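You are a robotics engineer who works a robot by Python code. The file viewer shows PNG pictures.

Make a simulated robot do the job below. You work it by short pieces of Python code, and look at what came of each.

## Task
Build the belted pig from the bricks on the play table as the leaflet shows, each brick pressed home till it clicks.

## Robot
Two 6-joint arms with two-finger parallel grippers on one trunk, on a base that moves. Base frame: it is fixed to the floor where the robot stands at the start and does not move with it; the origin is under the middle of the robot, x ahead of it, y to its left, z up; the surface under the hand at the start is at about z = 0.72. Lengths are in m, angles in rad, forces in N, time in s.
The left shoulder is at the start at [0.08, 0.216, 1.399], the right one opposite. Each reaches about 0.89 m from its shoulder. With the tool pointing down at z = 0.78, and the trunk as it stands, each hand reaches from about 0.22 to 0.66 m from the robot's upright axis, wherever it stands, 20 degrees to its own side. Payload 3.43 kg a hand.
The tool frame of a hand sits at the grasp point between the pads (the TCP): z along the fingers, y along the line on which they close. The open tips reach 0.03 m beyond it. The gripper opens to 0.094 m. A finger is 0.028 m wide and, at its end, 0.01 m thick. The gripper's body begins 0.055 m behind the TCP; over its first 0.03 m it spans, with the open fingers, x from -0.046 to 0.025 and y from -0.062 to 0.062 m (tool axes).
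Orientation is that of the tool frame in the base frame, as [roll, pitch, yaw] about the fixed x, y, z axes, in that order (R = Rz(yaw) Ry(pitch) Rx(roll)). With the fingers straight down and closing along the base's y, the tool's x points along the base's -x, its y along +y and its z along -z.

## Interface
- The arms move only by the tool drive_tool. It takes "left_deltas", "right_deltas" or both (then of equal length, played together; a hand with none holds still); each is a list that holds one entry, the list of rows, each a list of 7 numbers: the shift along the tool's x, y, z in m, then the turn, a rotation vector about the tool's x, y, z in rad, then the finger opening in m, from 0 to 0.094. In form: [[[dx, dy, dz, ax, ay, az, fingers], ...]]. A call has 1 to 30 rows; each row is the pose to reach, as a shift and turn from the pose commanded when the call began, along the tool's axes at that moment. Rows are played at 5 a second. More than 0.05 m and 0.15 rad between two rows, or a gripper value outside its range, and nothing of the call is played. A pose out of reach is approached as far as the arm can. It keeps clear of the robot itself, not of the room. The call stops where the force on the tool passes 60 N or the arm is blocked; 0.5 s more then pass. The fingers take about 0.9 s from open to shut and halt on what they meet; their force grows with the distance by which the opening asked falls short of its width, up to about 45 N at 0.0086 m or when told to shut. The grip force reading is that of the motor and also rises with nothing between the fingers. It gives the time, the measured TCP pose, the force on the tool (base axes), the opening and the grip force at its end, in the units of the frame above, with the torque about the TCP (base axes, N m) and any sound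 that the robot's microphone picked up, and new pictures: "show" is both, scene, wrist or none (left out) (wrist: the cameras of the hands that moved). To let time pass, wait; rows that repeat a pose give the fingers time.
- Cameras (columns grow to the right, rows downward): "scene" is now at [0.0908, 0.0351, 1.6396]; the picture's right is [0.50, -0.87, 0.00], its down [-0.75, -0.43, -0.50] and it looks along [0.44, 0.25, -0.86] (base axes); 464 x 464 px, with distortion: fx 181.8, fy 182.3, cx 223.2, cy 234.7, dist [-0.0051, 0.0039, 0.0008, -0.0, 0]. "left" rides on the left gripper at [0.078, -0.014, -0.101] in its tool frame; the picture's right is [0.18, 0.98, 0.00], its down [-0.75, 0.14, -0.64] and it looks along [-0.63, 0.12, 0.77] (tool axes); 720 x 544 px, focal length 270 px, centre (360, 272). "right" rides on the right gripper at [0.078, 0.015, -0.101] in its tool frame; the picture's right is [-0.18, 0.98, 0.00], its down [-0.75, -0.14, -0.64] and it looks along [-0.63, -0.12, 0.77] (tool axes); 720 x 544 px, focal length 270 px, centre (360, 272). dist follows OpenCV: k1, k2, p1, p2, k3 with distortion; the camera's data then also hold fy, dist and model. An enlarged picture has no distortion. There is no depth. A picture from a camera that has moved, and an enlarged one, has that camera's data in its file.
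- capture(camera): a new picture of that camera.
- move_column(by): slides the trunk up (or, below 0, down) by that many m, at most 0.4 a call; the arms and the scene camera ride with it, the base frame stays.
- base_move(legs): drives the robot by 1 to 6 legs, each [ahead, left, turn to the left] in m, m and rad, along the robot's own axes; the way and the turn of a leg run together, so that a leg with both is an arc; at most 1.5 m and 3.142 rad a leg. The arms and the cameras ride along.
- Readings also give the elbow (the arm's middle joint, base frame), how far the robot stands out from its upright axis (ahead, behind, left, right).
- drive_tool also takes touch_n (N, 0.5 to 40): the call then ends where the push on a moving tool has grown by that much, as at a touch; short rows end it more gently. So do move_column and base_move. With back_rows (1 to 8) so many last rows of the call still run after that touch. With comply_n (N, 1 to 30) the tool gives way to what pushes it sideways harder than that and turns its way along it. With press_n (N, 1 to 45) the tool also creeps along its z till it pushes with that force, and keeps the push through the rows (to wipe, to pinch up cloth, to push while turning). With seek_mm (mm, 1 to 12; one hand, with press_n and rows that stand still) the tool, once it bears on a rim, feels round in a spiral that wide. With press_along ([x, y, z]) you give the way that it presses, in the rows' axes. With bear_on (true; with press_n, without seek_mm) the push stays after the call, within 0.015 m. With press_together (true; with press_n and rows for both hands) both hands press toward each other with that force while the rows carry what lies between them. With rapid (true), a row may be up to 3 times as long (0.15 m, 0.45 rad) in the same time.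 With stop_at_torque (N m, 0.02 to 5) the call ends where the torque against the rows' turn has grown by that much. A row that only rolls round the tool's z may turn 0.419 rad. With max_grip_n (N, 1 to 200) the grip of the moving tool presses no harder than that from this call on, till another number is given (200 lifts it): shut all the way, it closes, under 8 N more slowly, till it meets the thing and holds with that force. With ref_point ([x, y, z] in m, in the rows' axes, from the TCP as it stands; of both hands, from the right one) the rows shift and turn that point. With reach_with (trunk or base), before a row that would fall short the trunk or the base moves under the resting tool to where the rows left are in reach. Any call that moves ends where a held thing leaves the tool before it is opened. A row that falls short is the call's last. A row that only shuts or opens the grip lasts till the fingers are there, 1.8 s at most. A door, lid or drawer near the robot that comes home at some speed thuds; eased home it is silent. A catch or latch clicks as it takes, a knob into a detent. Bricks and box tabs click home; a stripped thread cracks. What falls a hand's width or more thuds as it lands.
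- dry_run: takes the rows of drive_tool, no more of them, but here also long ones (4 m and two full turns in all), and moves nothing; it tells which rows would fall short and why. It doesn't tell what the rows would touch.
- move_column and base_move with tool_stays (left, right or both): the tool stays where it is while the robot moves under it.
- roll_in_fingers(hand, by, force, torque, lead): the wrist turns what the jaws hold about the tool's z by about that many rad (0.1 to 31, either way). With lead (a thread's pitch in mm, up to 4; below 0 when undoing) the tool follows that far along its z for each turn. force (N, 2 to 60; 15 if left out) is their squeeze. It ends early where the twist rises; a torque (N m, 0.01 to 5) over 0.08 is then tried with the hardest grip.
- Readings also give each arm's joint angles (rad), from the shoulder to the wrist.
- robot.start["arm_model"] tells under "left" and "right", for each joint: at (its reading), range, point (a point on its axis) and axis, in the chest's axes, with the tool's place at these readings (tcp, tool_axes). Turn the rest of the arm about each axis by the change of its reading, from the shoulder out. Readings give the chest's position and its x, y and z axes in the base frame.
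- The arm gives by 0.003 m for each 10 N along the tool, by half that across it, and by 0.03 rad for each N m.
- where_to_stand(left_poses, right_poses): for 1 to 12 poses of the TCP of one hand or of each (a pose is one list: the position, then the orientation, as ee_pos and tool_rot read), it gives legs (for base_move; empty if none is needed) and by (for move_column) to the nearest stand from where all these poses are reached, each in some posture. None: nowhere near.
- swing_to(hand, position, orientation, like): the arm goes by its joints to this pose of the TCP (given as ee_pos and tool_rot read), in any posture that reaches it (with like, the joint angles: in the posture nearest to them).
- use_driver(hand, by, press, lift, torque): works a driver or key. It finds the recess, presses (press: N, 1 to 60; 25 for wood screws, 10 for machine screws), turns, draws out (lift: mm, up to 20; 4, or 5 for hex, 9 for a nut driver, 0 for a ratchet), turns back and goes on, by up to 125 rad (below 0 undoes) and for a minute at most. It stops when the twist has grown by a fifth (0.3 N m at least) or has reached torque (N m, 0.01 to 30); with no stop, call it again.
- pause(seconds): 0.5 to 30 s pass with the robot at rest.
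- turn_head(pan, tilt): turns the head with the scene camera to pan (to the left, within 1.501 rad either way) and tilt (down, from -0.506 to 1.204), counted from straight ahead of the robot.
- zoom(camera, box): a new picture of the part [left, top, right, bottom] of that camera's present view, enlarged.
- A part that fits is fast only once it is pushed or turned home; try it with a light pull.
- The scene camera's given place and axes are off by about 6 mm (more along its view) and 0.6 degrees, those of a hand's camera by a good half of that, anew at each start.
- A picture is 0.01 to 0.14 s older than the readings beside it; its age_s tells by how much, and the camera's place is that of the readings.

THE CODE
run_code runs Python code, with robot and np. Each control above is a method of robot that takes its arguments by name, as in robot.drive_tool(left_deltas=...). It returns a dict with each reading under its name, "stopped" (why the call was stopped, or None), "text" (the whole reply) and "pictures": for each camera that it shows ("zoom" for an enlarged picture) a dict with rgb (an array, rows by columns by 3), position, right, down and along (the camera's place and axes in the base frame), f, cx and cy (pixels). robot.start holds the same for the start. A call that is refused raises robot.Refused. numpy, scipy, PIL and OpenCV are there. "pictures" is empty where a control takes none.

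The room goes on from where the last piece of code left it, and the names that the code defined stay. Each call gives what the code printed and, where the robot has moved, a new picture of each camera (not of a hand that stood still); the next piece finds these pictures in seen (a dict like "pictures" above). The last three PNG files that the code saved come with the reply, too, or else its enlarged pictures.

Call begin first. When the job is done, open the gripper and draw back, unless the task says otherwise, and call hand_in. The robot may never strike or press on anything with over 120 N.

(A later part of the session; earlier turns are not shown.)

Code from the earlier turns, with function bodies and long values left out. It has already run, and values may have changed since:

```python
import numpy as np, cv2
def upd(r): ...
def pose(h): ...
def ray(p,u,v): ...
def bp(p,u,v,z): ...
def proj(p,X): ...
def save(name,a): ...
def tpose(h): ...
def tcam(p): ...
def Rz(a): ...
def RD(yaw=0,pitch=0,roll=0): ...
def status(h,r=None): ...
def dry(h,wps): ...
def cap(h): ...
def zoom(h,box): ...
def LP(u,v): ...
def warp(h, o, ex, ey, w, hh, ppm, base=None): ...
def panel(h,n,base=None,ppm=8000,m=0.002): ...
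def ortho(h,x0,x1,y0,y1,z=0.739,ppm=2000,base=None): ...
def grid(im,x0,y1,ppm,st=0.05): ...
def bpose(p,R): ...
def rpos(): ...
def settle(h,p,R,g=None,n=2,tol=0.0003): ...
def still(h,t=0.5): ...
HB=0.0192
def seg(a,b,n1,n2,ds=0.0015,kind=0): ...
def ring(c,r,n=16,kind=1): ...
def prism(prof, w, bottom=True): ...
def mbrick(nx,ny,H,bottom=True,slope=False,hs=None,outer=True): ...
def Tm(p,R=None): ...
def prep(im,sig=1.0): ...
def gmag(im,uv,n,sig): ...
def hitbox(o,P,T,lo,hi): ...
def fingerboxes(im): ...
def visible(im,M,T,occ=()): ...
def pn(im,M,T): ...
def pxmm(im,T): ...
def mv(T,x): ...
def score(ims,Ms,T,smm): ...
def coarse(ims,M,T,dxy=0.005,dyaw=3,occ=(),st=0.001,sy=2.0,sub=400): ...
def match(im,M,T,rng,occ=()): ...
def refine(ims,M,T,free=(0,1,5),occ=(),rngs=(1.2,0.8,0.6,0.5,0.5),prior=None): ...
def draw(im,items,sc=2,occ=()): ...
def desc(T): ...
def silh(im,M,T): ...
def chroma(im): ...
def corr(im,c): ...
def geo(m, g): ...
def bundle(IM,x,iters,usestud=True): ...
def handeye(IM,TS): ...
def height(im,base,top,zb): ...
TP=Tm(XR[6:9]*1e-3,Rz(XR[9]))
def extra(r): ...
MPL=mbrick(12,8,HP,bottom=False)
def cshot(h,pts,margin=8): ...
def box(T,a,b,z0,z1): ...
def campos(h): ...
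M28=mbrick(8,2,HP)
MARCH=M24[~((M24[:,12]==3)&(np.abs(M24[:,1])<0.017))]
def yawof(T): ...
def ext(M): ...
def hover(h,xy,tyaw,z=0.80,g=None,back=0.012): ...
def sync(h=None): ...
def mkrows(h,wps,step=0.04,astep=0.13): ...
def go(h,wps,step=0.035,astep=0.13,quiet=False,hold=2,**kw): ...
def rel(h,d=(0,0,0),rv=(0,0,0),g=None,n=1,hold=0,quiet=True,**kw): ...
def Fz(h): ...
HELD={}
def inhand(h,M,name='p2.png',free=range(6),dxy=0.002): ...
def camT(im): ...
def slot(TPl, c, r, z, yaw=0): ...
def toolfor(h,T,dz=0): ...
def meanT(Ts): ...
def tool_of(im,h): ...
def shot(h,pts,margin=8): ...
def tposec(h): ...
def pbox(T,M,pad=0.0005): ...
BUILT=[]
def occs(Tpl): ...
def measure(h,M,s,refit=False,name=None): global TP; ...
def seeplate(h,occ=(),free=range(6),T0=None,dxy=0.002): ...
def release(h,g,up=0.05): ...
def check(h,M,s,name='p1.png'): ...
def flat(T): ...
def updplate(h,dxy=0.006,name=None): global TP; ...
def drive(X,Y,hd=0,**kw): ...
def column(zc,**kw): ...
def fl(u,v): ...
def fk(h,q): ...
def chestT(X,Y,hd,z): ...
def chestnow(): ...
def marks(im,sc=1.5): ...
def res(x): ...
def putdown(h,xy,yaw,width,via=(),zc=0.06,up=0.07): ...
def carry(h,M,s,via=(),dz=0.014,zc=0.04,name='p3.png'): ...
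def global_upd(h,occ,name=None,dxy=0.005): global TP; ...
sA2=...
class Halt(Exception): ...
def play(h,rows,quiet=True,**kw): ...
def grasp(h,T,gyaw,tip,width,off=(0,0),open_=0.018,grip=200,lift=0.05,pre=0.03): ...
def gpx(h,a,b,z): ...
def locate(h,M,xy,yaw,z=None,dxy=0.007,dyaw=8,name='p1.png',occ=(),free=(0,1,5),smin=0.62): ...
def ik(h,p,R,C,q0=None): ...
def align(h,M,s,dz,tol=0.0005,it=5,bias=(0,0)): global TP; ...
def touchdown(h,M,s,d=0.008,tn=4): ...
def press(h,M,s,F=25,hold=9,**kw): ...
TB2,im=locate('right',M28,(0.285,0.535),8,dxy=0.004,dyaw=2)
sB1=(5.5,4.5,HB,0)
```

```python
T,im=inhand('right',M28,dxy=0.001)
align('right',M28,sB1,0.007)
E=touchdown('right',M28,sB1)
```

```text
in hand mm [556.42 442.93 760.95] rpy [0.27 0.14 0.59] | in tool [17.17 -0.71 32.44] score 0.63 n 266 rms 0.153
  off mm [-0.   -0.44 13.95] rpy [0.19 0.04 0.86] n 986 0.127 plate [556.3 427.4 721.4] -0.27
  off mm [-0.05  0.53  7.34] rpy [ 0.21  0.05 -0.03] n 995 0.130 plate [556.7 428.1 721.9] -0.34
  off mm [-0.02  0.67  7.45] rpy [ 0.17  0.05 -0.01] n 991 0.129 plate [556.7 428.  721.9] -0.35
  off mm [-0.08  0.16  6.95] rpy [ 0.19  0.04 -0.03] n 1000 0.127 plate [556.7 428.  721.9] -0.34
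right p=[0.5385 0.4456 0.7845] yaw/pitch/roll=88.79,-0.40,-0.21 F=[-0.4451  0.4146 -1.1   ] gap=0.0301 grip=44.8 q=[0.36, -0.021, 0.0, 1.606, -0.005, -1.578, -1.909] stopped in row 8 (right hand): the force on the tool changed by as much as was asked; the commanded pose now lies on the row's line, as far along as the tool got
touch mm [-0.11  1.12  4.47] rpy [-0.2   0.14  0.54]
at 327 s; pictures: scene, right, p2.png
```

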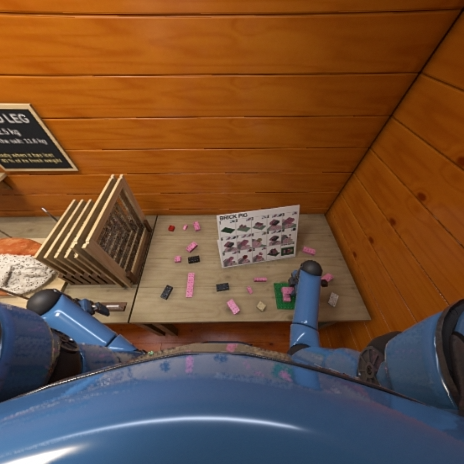

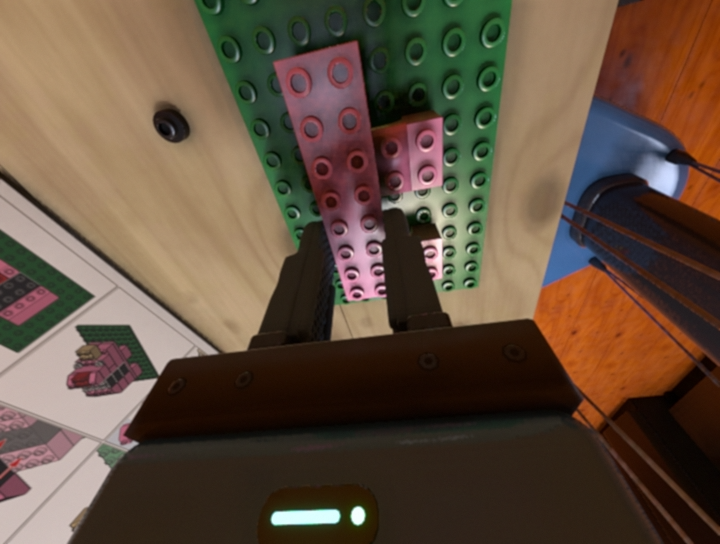

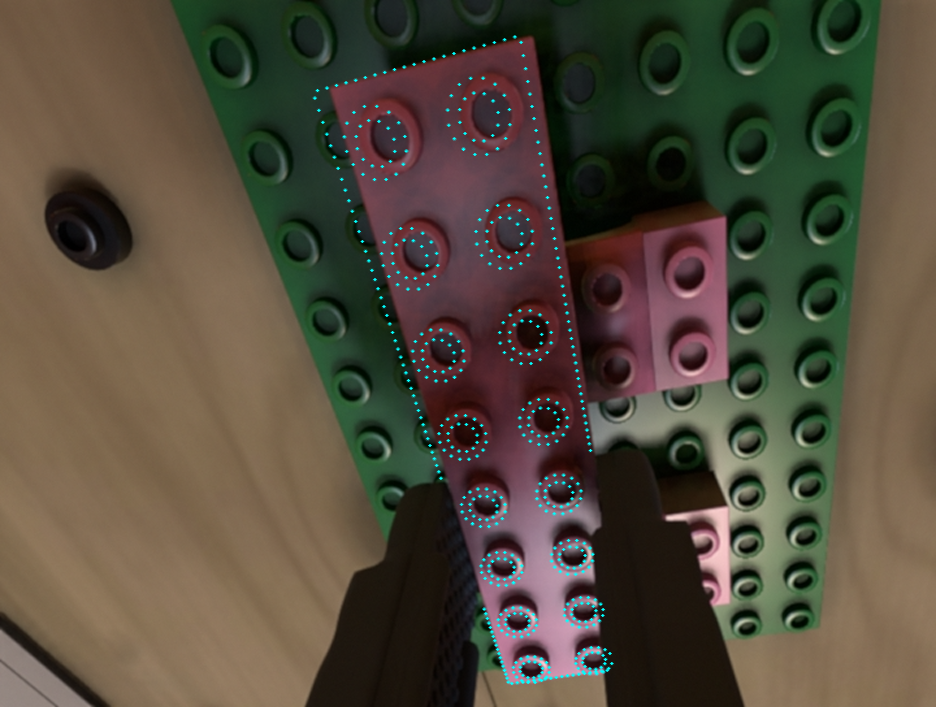

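```python
def inhand(h,M,name='p2.png',free=range(6),dxy=0.002,dyaw=None,smin=0.7,occ=()):
    T=Tm(*tposec(h))@HELD[h]; a,b,c=ext(M)
    im=cshot(h,box(T,a,b,0,c),margin=8)
    T=Tm(*im['tool'])@HELD[h]
    if dyaw is None: dyaw=2.5 if max(a,b)>0.04 else 2
    T,s=coarse([im],M,T,dxy=dxy,dyaw=dyaw,sy=0.5 if max(a,b)>0.04 else 1,st=0.0005,sub=150,occ=occ)
    T,inf=refine([im],M,T,free=free,occ=occ)
    s2=score([im],[M[visible(im,M,T,occ)]],T,0.4)
    G=np.linalg.inv(Tm(*im['tool']))@T
    print('in hand',desc(T),'| in tool',np.round(G[:3,3]*1e3,2),'yaw %.2f'%yawof(G),'score %.2f/%.2f n %d rms %.3f'%(s,s2,inf['n'],inf['rms']))
    if name: save(name,draw(im,[(M,T)],sc=1.0,occ=occ))
    if s2<smin: raise Halt('poor in-hand fit')
    HELD[h]=G
    return T,im
rel('right',(0,0,0.003),n=2,hold=2,quiet=False)
T,im=inhand('right',M28,dxy=0.002)
E,T,Tb,inf=measure('right',M28,sB1);print(desc(E))
```

```text
right p=[0.5405 0.4448 0.7871] yaw/pitch/roll=88.79,-0.52,-0.44 F=[-0.695  -0.4086 -1.2   ] gap=0.0301 grip=44.9 q=[0.361, -0.021, 0.0, 1.618, -0.005, -1.587, -1.913] 
in hand mm [557.92 444.05 754.24] rpy [ 0.69 -0.45 -1.24] | in tool [17.3   0.1  32.65] yaw 0.03 score 0.89/0.90 n 537 rms 0.117
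mm [-0.41  0.37  5.01] rpy [-0.31 -1.28 -0.52]
at 328 s; pictures: scene, right, p2.png
```

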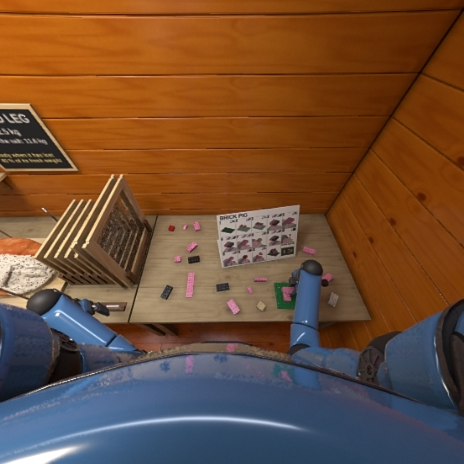

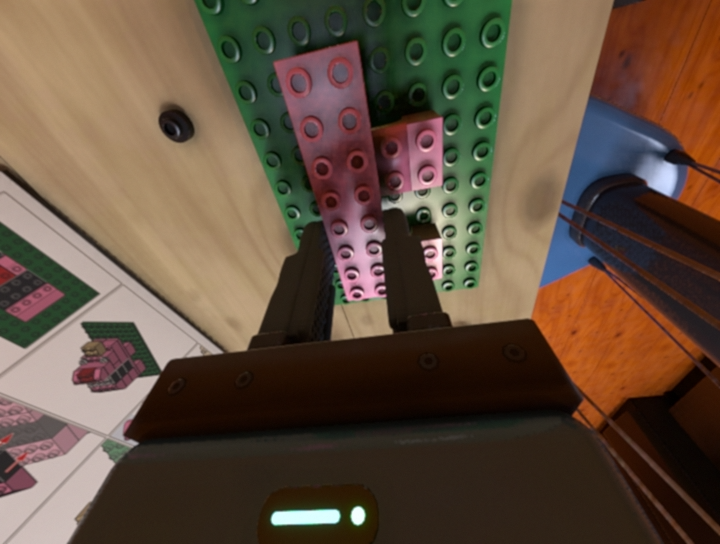

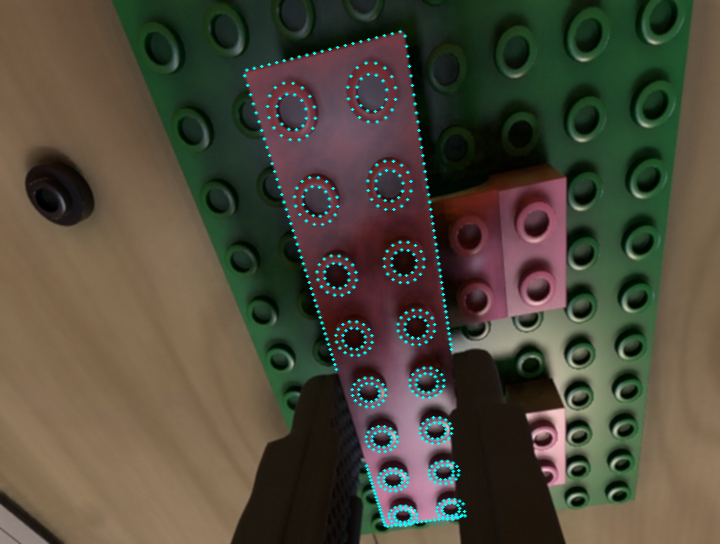

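```python
def bodybox(T,M,pad):
    a,b,_=ext(M); H=M[M[:,12]==0][:,2].max(); return (T,[-a-pad,-b-pad,0.0003],[a+pad,b+pad,H+pad])
def xform(M,T):
    o=M.copy();R=T[:3,:3];o[:,:3]=M[:,:3]@R.T+T[:3,3]
    for k in(3,6,9):o[:,k:k+3]=M[:,k:k+3]@R.T
    return o
def fullmodel(im,T0,occ=()):
    out=[MPL[visible(im,MPL,T0,list(occ)+occs(T0))]]
    for i,(_,M,s) in enumerate(BUILT):
        oc=list(occ)+[bodybox(slot(T0,*q),m,0.0004) for j,(_,m,q) in enumerate(BUILT) if j!=i]
        M=M[M[:,12]!=3]
        out.append(xform(M[visible(im,M,slot(T0,*s),oc)],slot(np.eye(4),*s)))
    return np.vstack(out)
def seeplate(h,occ=(),free=(0,1,2,5),T0=None,dxy=0.0025,dyaw=0):
    T0=TP if T0 is None else T0
    top=max([s[2]+0.03 for _,_,s in BUILT])
    im=cshot(h,np.vstack([box(T0,.096,.064,0,.01),box(T0,.064,.032,0,top)]))
    M=fullmodel(im,T0,occ); best=None
    for dz in (-0.0012,0,0.0012):
        T,s=coarse([im],M,mv(T0,[0,0,dz,0,0,0]),dxy=dxy,dyaw=dyaw,sy=0.5,st=0.0005 if dxy<=0.0025 else 0.001,sub=300)
        T,inf=refine([im],M,T,free=free,rngs=(1,.8,.6,.5,.4))
        s=score([im],[M],T,0.4)
        if best is None or s>best[0]: best=(s,T)
    M=fullmodel(im,best[1],occ)
    T,inf=refine([im],M,best[1],free=free,rngs=(.6,.5,.4)); inf['s']=best[0]; inf['M']=M; return T,im,inf
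def measure(h,M,s,refit=False,name=None):
    global TP
    if refit: inhand(h,M,name=None,dxy=0.001,dyaw=0)
    Tb=Tm(*tposec(h))@HELD[h]
    T,im,inf=seeplate(h,[pbox(Tb,M)])
    Tb=Tm(*im['tool'])@HELD[h]; E=np.linalg.inv(slot(T,*s))@Tb
    F=flat(T); TP=Tm(TP[:3,3]*.5+F[:3,3]*.5,Rz(.5*yawof(TP)+.5*yawof(F)))
    if name: save(name,draw(im,[(inf['M'],T),(M,Tb,(255,255,0))],sc=1.5))
    return E,T,Tb,inf
def global_upd(h,occ,name=None,dxy=0.005,dyaw=0.5):
    global TP
    T,im,inf=seeplate(h,occ,dxy=dxy,dyaw=dyaw); TP=flat(T); print('plate',desc(T),inf['n'],round(inf['rms'],3),round(inf['s'],2))
    if name: save(name,draw(im,[(inf['M'],T)],sc=1.5))
    return T
E,T,Tb,inf=measure('right',M28,sB1,name='p1.png');print(desc(E),desc(T),inf['n'],inf['s'])
align('right',M28,sB1,0.007)
E=touchdown('right',M28,sB1)
```

```text
mm [0.48 0.21 4.81] rpy [ 0.69 -0.45 -0.21] mm [557.16 427.85 723.82] rpy [ 0.    0.   -1.03] 857 0.8043890455427087
  off mm [ 0.24 -0.03  4.04] rpy [ 0.69 -0.45 -0.14] n 1163 0.139 plate [557.4 428.1 724.6] -1.1
  off mm [-0.07 -0.68  7.67] rpy [-0.05  0.04 -0.19] n 514 0.175 plate [556.1 428.8 723.7] -0.98
  off mm [ 0.05 -0.45  7.05] rpy [-0.07  0.03 -0.17] n 590 0.169 plate [556.1 429.8 723.9] -1.07
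right p=[0.5373 0.4445 0.7857] yaw/pitch/roll=88.73,0.00,0.44 F=[1.0182 0.1525 0.7   ] gap=0.0301 grip=45.1 q=[0.358, -0.012, 0.0, 1.597, -0.002, -1.592, -1.908] stopped in row 12 (right hand): the force on the tool changed by as much as was asked; the commanded pose now lies on the row's line, as far along as the tool got
touch mm [0.21 0.05 3.87] rpy [-0.21 -0.05 -0.12]
at 333 s; pictures: scene, right, p1.png
```

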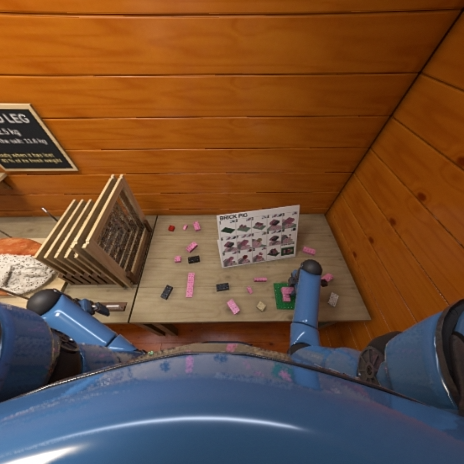

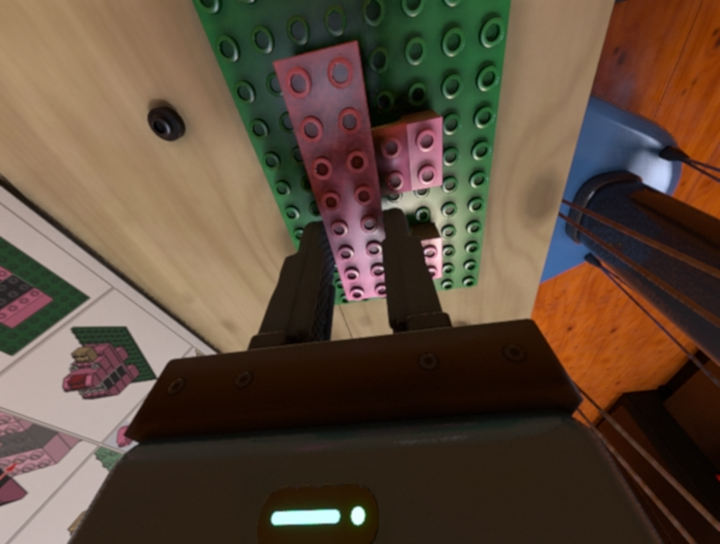

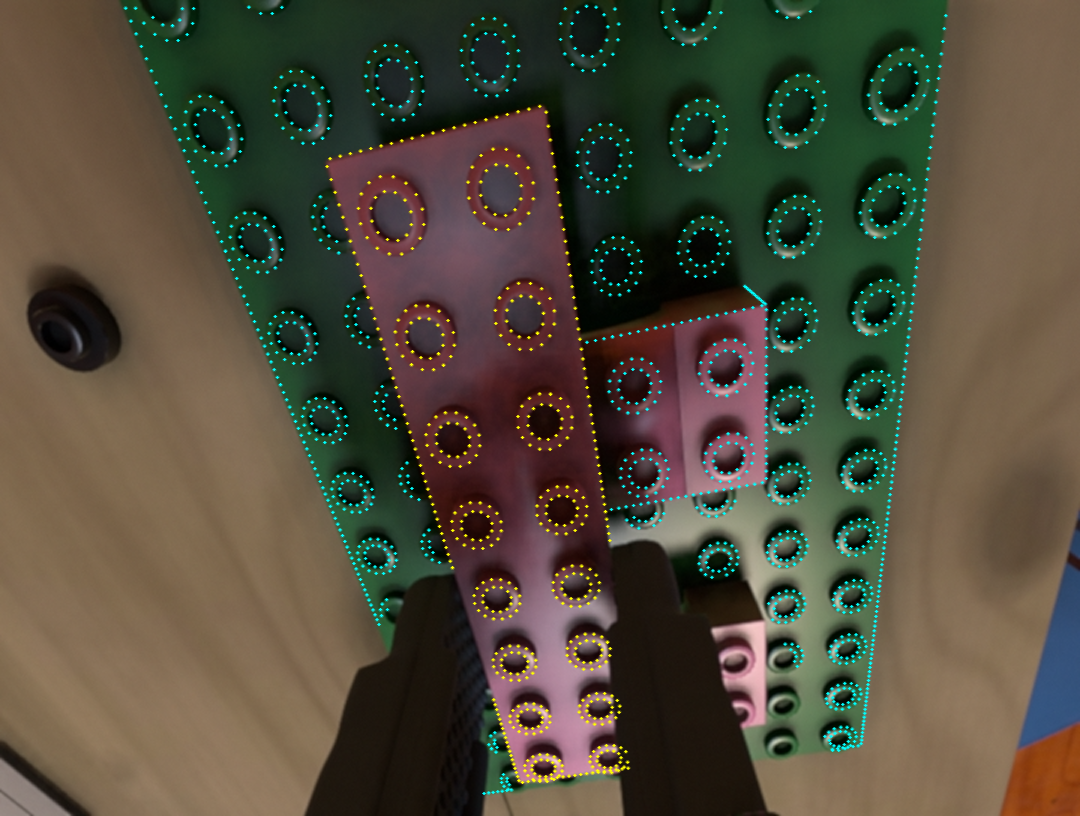

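```python
E,ck=press('right',M28,sB1,25)
T=global_upd('right',[pbox(Tm(*tposec('right'))@HELD['right'],M28)],name='p1.png')
```

```text
right p=[0.5381 0.4453 0.7798] yaw/pitch/roll=88.84,-0.06,0.21 F=[ 0.0675 -3.8595 25.5   ] gap=0.0301 grip=45.1 q=[0.36, -0.007, 0.0, 1.573, -0.002, -1.571, -1.909] heard: click
in hand mm [556.66 444.12 748.69] rpy [ 0.21 -0.25 -1.34] | in tool [17.33  0.09 32.22] yaw 0.06 score 0.90/0.90 n 522 rms 0.119
pressed mm [0.25 0.04 0.75] rpy [ 0.21 -0.25 -0.15]
plate mm [556.08 428.1  722.35] rpy [ 0.    0.   -1.19] 1152 0.131 0.87
at 336 s; pictures: scene, right, p1.png
```

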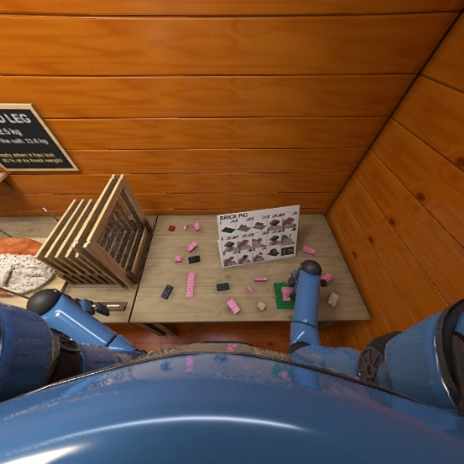

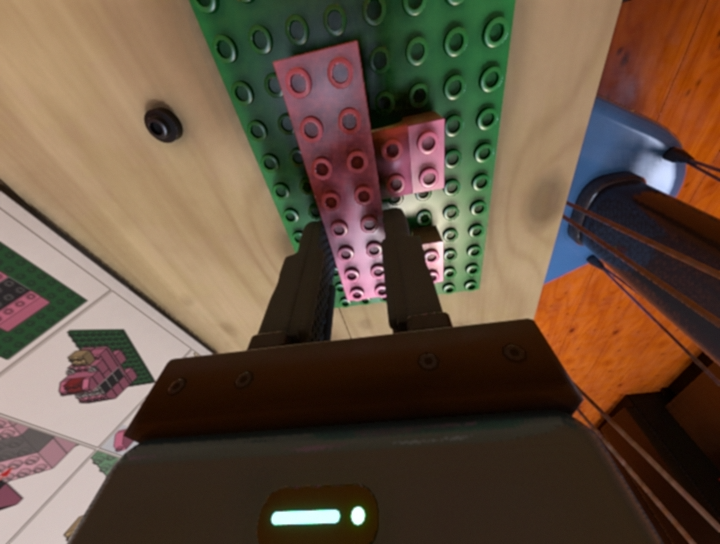

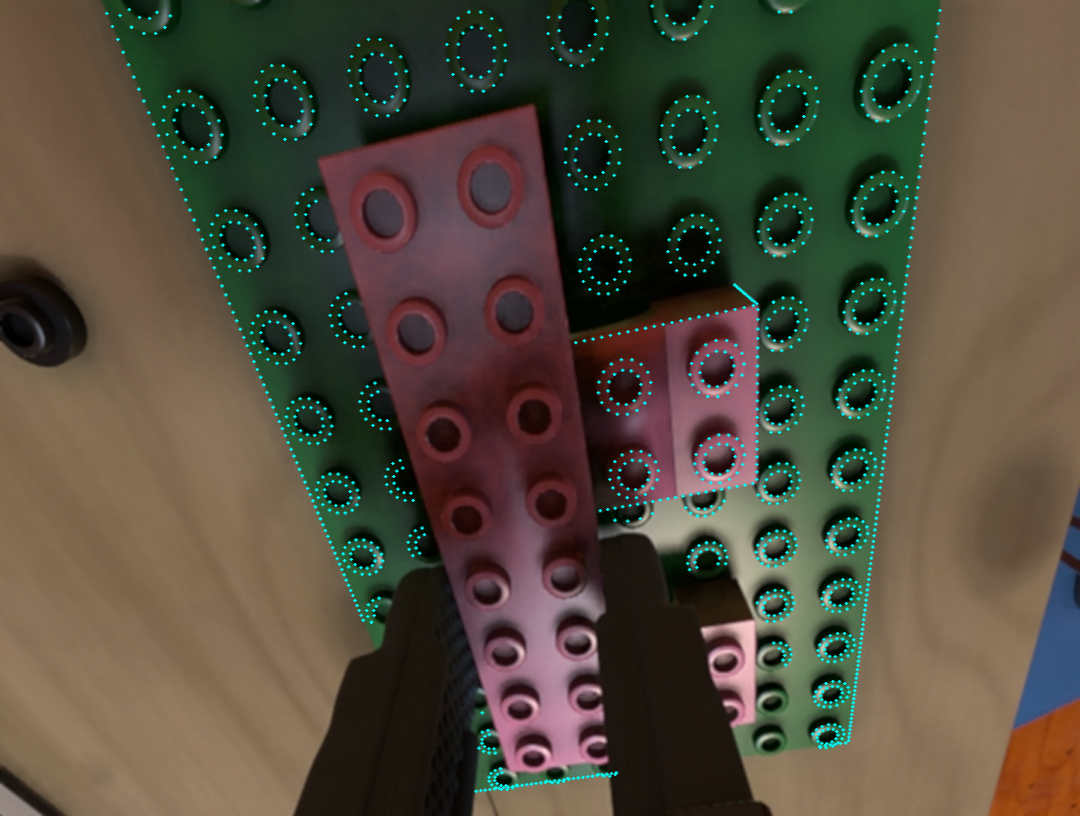

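```python
release('right',0.044); BUILT.append(('plate1',M28,sB1))
go('right',[([0.55,0.42,0.84],RD(40),0.094),([0.555,0.40,0.80],RD(0,30))])
T=global_upd('right',[],name=None)
def sideview(h,name='p1.png',pts=None,sc=2,T=None):
    top=max([s[2]+0.03 for _,_,s in BUILT])
    im=cshot(h,box(TP,.075,.036,0,top) if pts is None else pts,margin=2)
    save(name,cv2.resize(im['rgb'],None,fx=sc,fy=sc,interpolation=cv2.INTER_CUBIC)[::-1,::-1]); return im
im=sideview('right'); save('p2.png',draw(im,[(fullmodel(im,T),T)])[::-1,::-1])
```

```text
right p=[0.5384 0.448  0.7803] yaw/pitch/roll=88.79,0.11,0.38 F=[0.1951 0.4024 0.6   ] gap=0.0444 grip=0.1 q=[0.358, -0.002, 0.0, 1.574, -0.002, -1.58, -1.909] 
right p=[0.538  0.4437 0.8184] yaw/pitch/roll=88.79,0.00,0.38 F=[ 0.   0.  -0.3] gap=0.0444 grip=0.0 q=[0.356, -0.021, 0.0, 1.716, -0.002, -1.702, -1.908] 
right p=[0.5537 0.4061 0.8105] yaw/pitch/roll=10.46,22.80,-2.10 F=[ 0.122  -0.1585  0.    ] gap=0.0939 grip=0.0 q=[0.611, -0.279, 0.0, 1.883, 0.264, -1.302, -0.819] right hand out of reach, approached as far as the arm can: row 13 (row 13: the arm would meet the robot's body; short by 0.004 m and 0.087 rad)
Traceback (most recent call last):
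  File "code64", line 3, in <module>
    go('right',[([0.55,0.42,0.84],RD(40),0.094),([0.555,0.40,0.80],RD(0,30))])
    ~~^^^^^^^^^^^^^^^^^^^^^^^^^^^^^^^^^^^^^^^^^^^^^^^^^^^^^^^^^^^^^^^^^^^^^^^^
  File "code31", line 32, in go
    return play(h,rows,quiet,**kw)
  File "code48", line 6, in play
    if 'out of reach' in r['text']: raise Halt('out of reach')
                                    ^^^^^^^^^^^^^^^^^^^^^^^^^^
Halt: out of reach
at 342 s; pictures: scene, right
```

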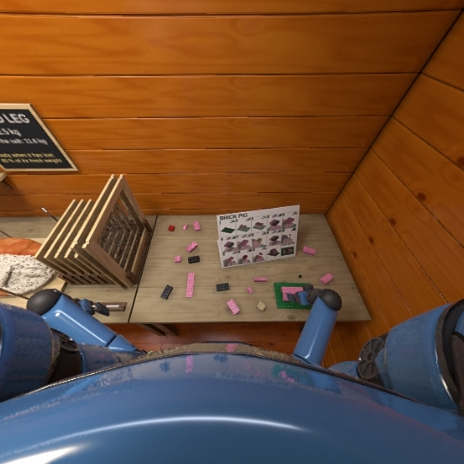

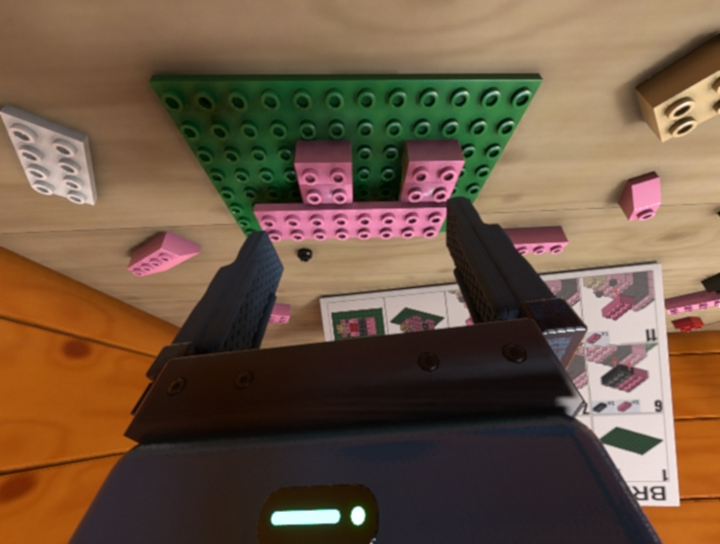

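```python
still('right')
T=global_upd('right',[],name=None)
def sideview(h,name='p1.png',pts=None,sc=2,T=None):
    top=max([s[2]+0.03 for _,_,s in BUILT])
    im=cshot(h,box(TP,.075,.036,0,top) if pts is None else pts,margin=2)
    save(name,cv2.resize(im['rgb'],None,fx=sc,fy=sc,interpolation=cv2.INTER_CUBIC)[::-1,::-1]); return im
im=sideview('right'); save('p2.png',draw(im,[(fullmodel(im,T),T)])[::-1,::-1])
```

```text
plate mm [556.07 430.25 721.78] rpy [ 0.    0.   -1.15] 2068 0.174 0.88
at 343 s; pictures: scene, p1.png, p2.png
```

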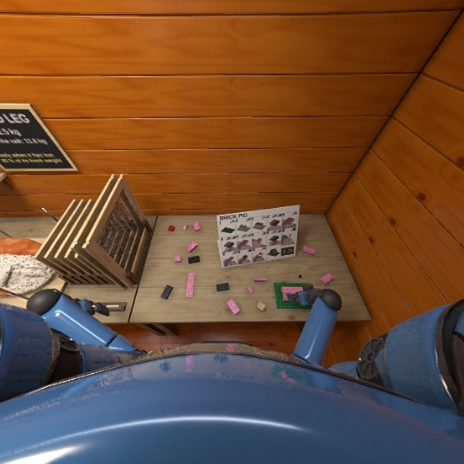

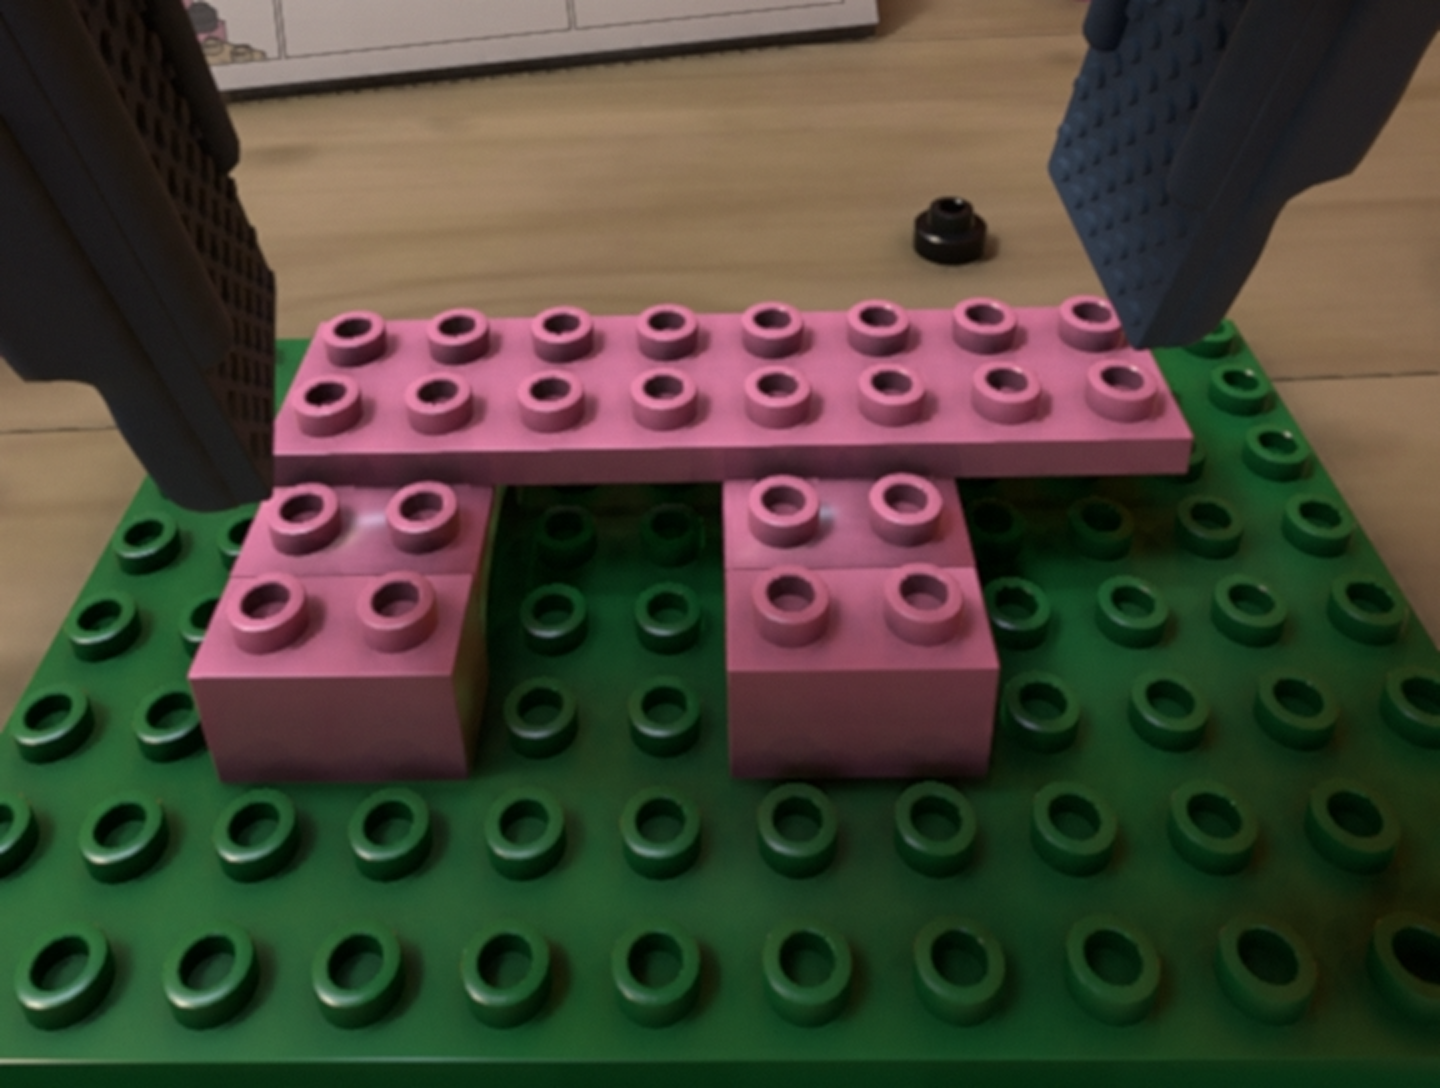

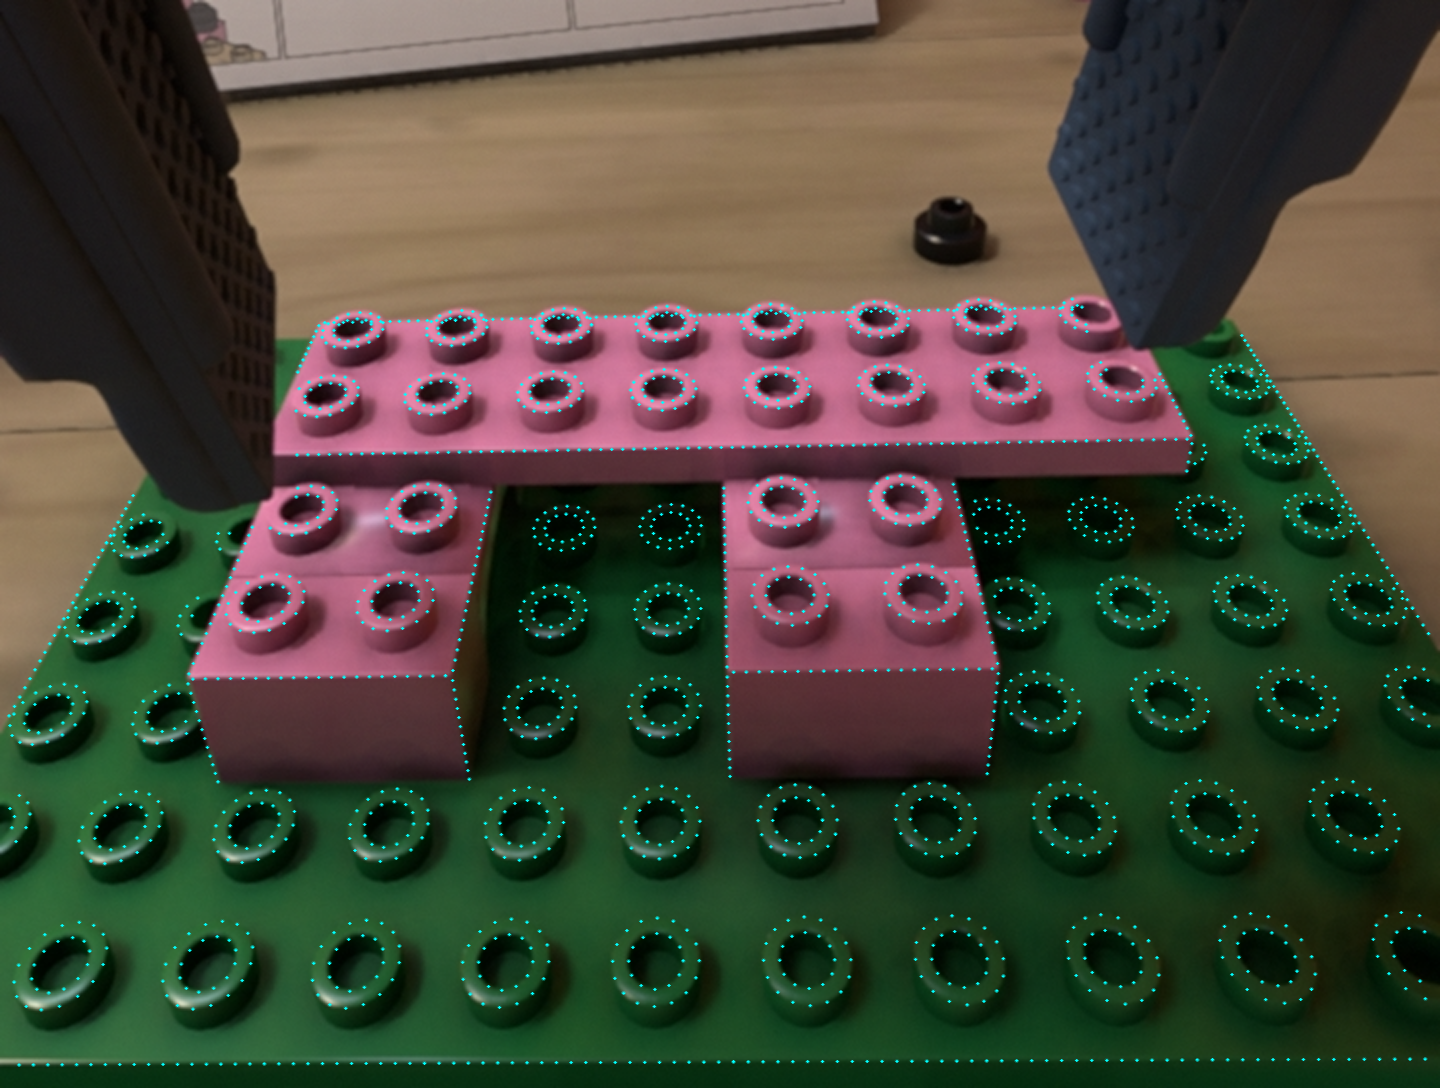

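```python
go('right',[([0.50,0.44,0.85],RD(5,0),0.06),([0.03,0.50,0.80],RD(0))])
TB1,im=locate('right',M28,(0.03,0.485),-90,dxy=0.005,dyaw=2)
def fine(h,M,T,Gw,tol=(0.0008,0.0008,0.0004),it=5):
    # bring the tool to where the part T sits at Gw in the tool frame, judged in the picture
    for i in range(it+1):
        Tn,im=locate(h,M,T[:2,3],yawof(T),z=T[2,3],dxy=0.002,dyaw=0,name=None)
        Tt=Tm(*im['tool']);W=Tn@np.linalg.inv(Gw);d=W[:3,3]-Tt[:3,3];G=np.linalg.inv(Tt)@Tn
        print('   part in tool',np.round(G[:3,3]*1e3,2),'to go',np.round(d*1e3,2))
        if i==it or (np.abs(d)<tol).all(): break
        rel(h,d*(1 if np.abs(d).max()>0.0015 else 0.7),n=2,hold=3)
    HELD[h]=G; return G
def gframe(T,gyaw,zt,off=(0,0)):
    p=T[:3,3]+T[:3,:3]@np.array([off[0],off[1],0])+[0,0,zt]; R=RD(yawof(T)+gyaw); return p,R,np.linalg.inv(Tm(p,R))@T
p,R,Gw=gframe(TB1,90,0.038,(-0.016,0))
go('right',[(p+[0,0,0.012],R,0.042)],quiet=True); go('right',[(p,R)],step=0.004)
G=fine('right',M28,TB1,Gw)
```

```text
right p=[0.029  0.4986 0.7988] yaw/pitch/roll=-0.08,0.17,0.15 F=[-0.1951 -0.4024  0.5   ] gap=0.0599 grip=0.1 q=[-0.794, 0.616, 0.0, 0.735, 0.0, -1.349, 0.794] 
located mm [ 31.25 484.39 722.38] rpy [  0.     0.   -88.97] score 0.89/0.92 n 623 rms 0.099
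right p=[0.0336 0.5004 0.7595] yaw/pitch/roll=0.95,0.17,0.09 F=[-0.2012  0.0975  0.    ] gap=0.0419 grip=0.0 q=[-0.787, 0.752, 0.0, 0.339, 0.0, -1.089, 0.77] 
located mm [ 31.46 483.93 722.38] rpy [  0.     0.   -89.07] score 0.86/0.91 n 613 rms 0.109
   part in tool [16.34  2.38 38.66] to go [-2.49 -0.34 -0.67]
located mm [ 31.67 483.31 722.61] rpy [  0.     0.   -89.06] score 0.86/0.92 n 622 rms 0.102
   part in tool [15.65  1.1  37.92] to go [-1.14  0.35  0.07]
located mm [ 32.22 482.77 722.81] rpy [  0.     0.   -88.98] score 0.87/0.92 n 630 rms 0.103
   part in tool [15.46  0.26 39.19] to go [-0.28  0.42 -1.15]
located mm [ 31.09 483.41 721.35] rpy [  0.     0.   -89.05] score 0.89/0.92 n 624 rms 0.103
   part in tool [14.59  0.18 38.56] to go [-0.29  1.43 -0.57]
right hand out of reach, approached as far as the arm can: row 1 (row 1: the arm is stretched; short by 0.004 m and 0.0 rad)
Traceback (most recent call last):
  File "code66", line 17, in <module>
    G=fine('right',M28,TB1,Gw)
  File "code66", line 11, in fine
    rel(h,d*(1 if np.abs(d).max()>0.0015 else 0.7),n=2,hold=3)
    ~~~^^^^^^^^^^^^^^^^^^^^^^^^^^^^^^^^^^^^^^^^^^^^^^^^^^^^^^^
  File "code31", line 36, in rel
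    return play(h,[[*(d*min(i,n)/n),*(rv*min(i,n)/n),g] for i in range(1,n+hold+1)],quiet,**kw)
  File "code48", line 6, in play
    if 'out of reach' in r['text']: raise Halt('out of reach')
                                    ^^^^^^^^^^^^^^^^^^^^^^^^^^
Halt: out of reach
at 353 s; pictures: scene, right, p1.png
```

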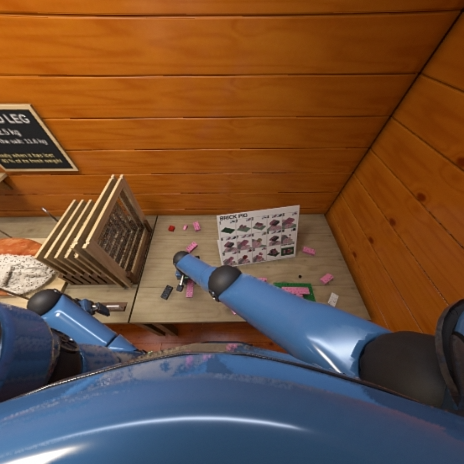

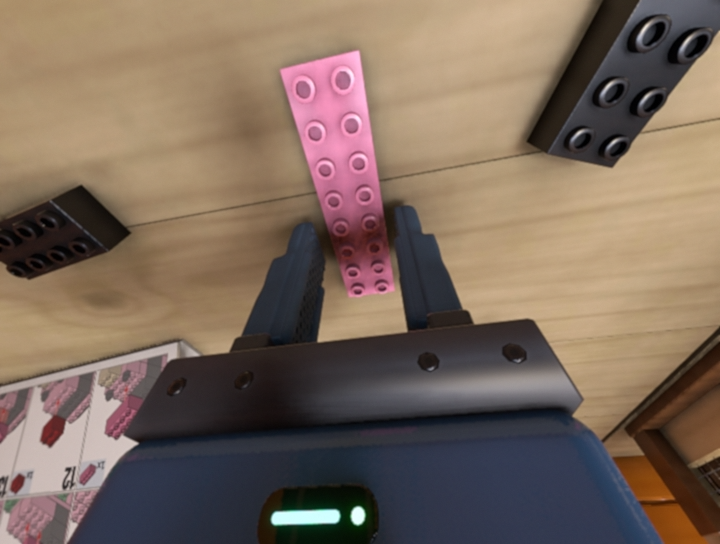

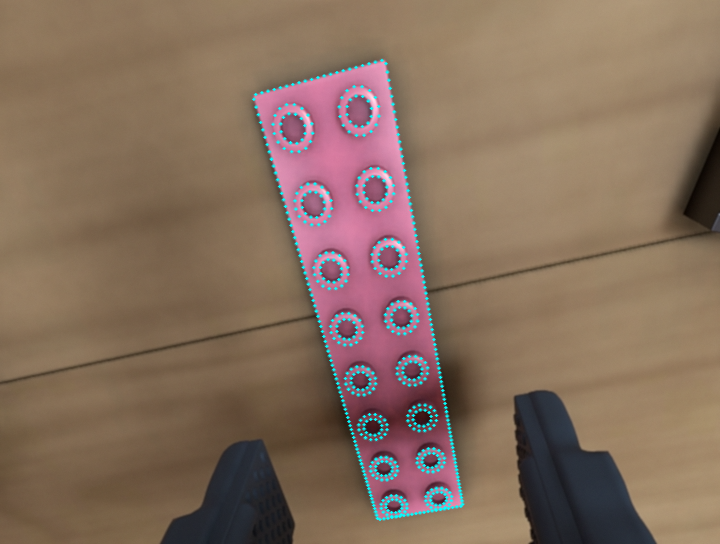

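```python
rel('right',(0,0,0.045),n=3,hold=1)
column(1.353)
go('right',[(p+[0,0,0.006],R,0.042)],quiet=True,step=0.01); go('right',[(p,R)],step=0.003)
G=fine('right',M28,TB1,Gw)
r=rel('right',g=0.0,hold=4,max_grip_n=25,quiet=False)
T,im=inhand('right',M28,dxy=0.0015,dyaw=0.5)
```

```text
chest 1.3534 
right p=[0.031  0.4997 0.7607] yaw/pitch/roll=0.95,0.06,-0.03 F=[-0.5609  0.0731  0.2   ] gap=0.0419 grip=0.0 q=[-0.791, 0.627, 0.0, 0.691, 0.0, -1.318, 0.773] 
located mm [ 32.12 483.93 720.94] rpy [  0.     0.   -88.98] score 0.86/0.92 n 624 rms 0.103
   part in tool [15.18  0.46 38.91] to go [-0.46  0.78 -0.9 ]
located mm [ 32.32 483.86 723.06] rpy [  0.     0.   -89.08] score 0.87/0.92 n 624 rms 0.105
   part in tool [16.27  0.49 37.29] to go [-0.45 -0.32  0.73]
located mm [ 32.32 483.86 723.08] rpy [  0.     0.   -89.07] score 0.87/0.91 n 621 rms 0.107
   part in tool [16.34  0.43 37.45] to go [-0.39 -0.39  0.57]
located mm [ 31.59 483.2  722.13] rpy [  0.     0.   -89.08] score 0.88/0.92 n 621 rms 0.109
   part in tool [15.47  0.37 38.08] to go [-0.33  0.52 -0.08]
right p=[0.0307 0.4995 0.7584] yaw/pitch/roll=0.95,0.06,-0.03 F=[-0.1037  0.2987  0.4   ] gap=0.0247 grip=21.0 q=[-0.792, 0.632, 0.0, 0.677, 0.0, -1.309, 0.773] 
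in hand mm [ 31.16 485.84 722.77] rpy [ -0.21   0.22 -88.84] | in tool [14.81  0.16 38.03] yaw -0.09 score 0.89/0.90 n 497 rms 0.087
at 363 s; pictures: scene, right, left, p2.png
```

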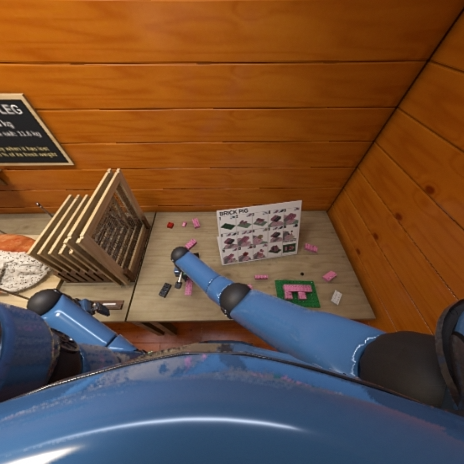

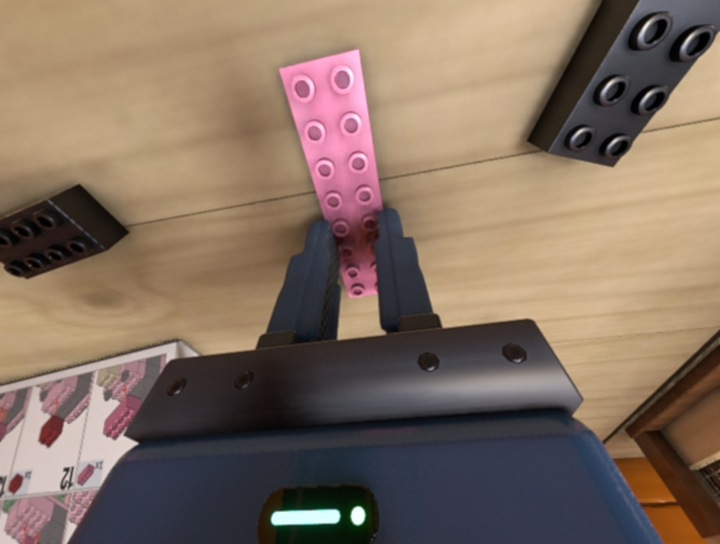

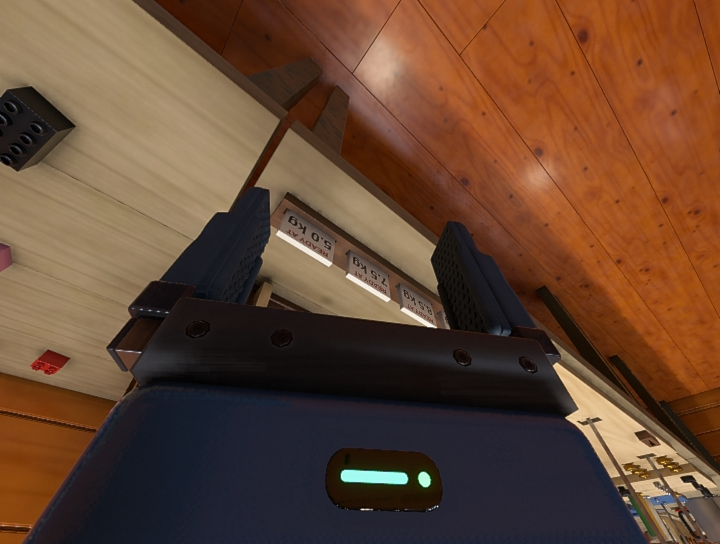

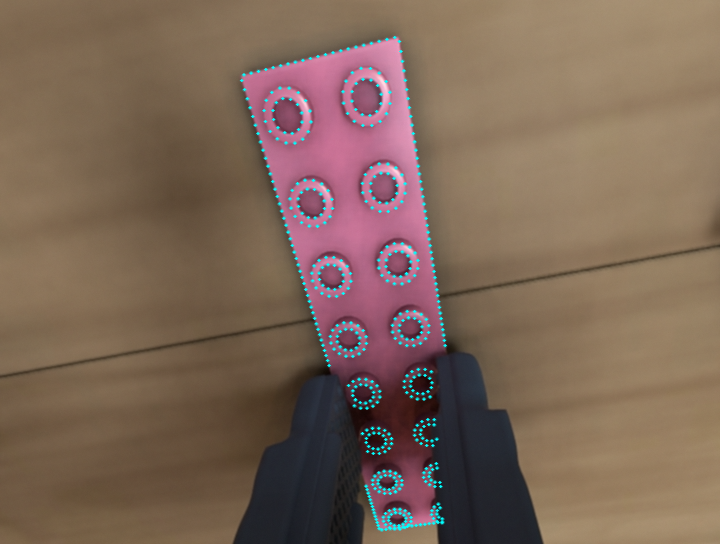

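```python
rel('right',(0,0,0.008),n=4,hold=2,quiet=False)
T,im=inhand('right',M28,dxy=0.0015,dyaw=0.5,name=None)
still('right',4)
rel('right',(0.01,-0.02,0),n=1,hold=2,quiet=False)
T,im=inhand('right',M28,dxy=0.0015,dyaw=0.5)
```

```text
right p=[0.0302 0.5001 0.7677] yaw/pitch/roll=0.89,-0.11,-0.03 F=[-0.0548 -0.4207  0.1   ] gap=0.0247 grip=21.5 q=[-0.792, 0.616, 0.0, 0.733, 0.0, -1.349, 0.775] 
in hand mm [ 31.02 484.28 730.45] rpy [  0.08   0.16 -88.99] | in tool [14.84  0.11 37.92] yaw -0.07 score 0.90/0.89 n 492 rms 0.084
right p=[0.041  0.4811 0.7667] yaw/pitch/roll=0.89,-0.11,-0.03 F=[ 0.1768  0.2622 -0.7   ] gap=0.0247 grip=22.0 q=[-0.803, 0.524, 0.0, 0.888, 0.0, -1.414, 0.785] 
in hand mm [ 40.87 466.7  729.1 ] rpy [  0.01   0.13 -88.93] | in tool [14.84  0.12 37.95] yaw -0.07 score 0.89/0.89 n 497 rms 0.089
at 369 s; pictures: scene, right, p2.png
```

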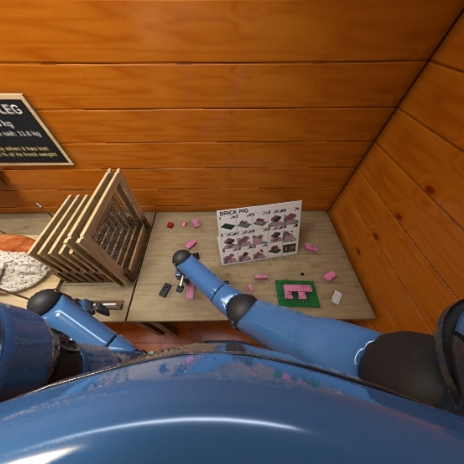

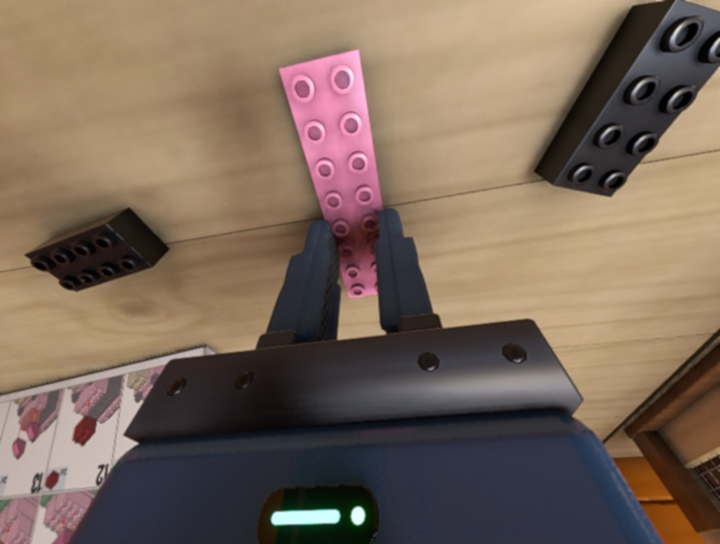

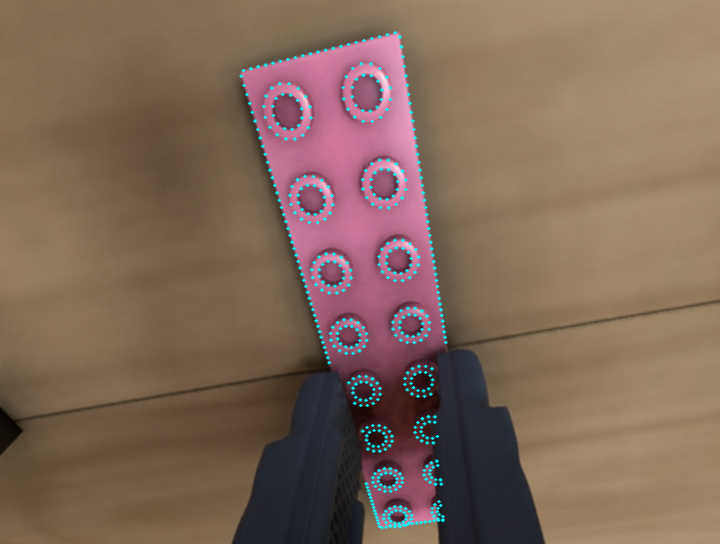

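```python
sB2=(5.5,2.5,HB,0)
rel('right',(0,0,0.04),n=4)
carry('right',M28,sB2,via=[([0.10,0.46,0.82],RD(10)),([0.35,0.44,0.825],RD(80))],zc=0.03,dz=0.015)
T,im=inhand('right',M28,dxy=0.0015,dyaw=1)
E=align('right',M28,sB2,0.008,bias=(0,-0.0002))
```

```text
plate mm [556.71 431.63 721.9 ] rpy [ 0.    0.   -1.23] 1204 0.146 0.86
right p=[0.5411 0.4178 0.8013] yaw/pitch/roll=88.90,-0.29,0.03 F=[-0.0854  0.439  -0.1   ] gap=0.0247 grip=22.0 q=[0.396, -0.087, 0.0, 1.831, -0.005, -1.744, -1.951] 
in hand mm [556.73 415.7  764.16] rpy [-0.6  -0.49 -0.96] | in tool [14.96  0.23 37.5 ] yaw 0.06 score 0.87/0.88 n 482 rms 0.128
  off mm [ 1.07  1.09 17.16] rpy [-0.6  -0.49  0.13] n 1096 0.151 plate [555.9 430.6 721.4] -1.09
  off mm [-0.05 -0.84  8.27] rpy [ 0.11 -0.03  0.13] n 1041 0.156 plate [556.4 430.8 720.8] -1.18
  off mm [-0.07 -0.07  7.84] rpy [ 0.23 -0.06  0.11] n 1072 0.143 plate [556.7 431.9 721.3] -1.12
at 379 s; pictures: scene, right, p3.png, p2.png
```

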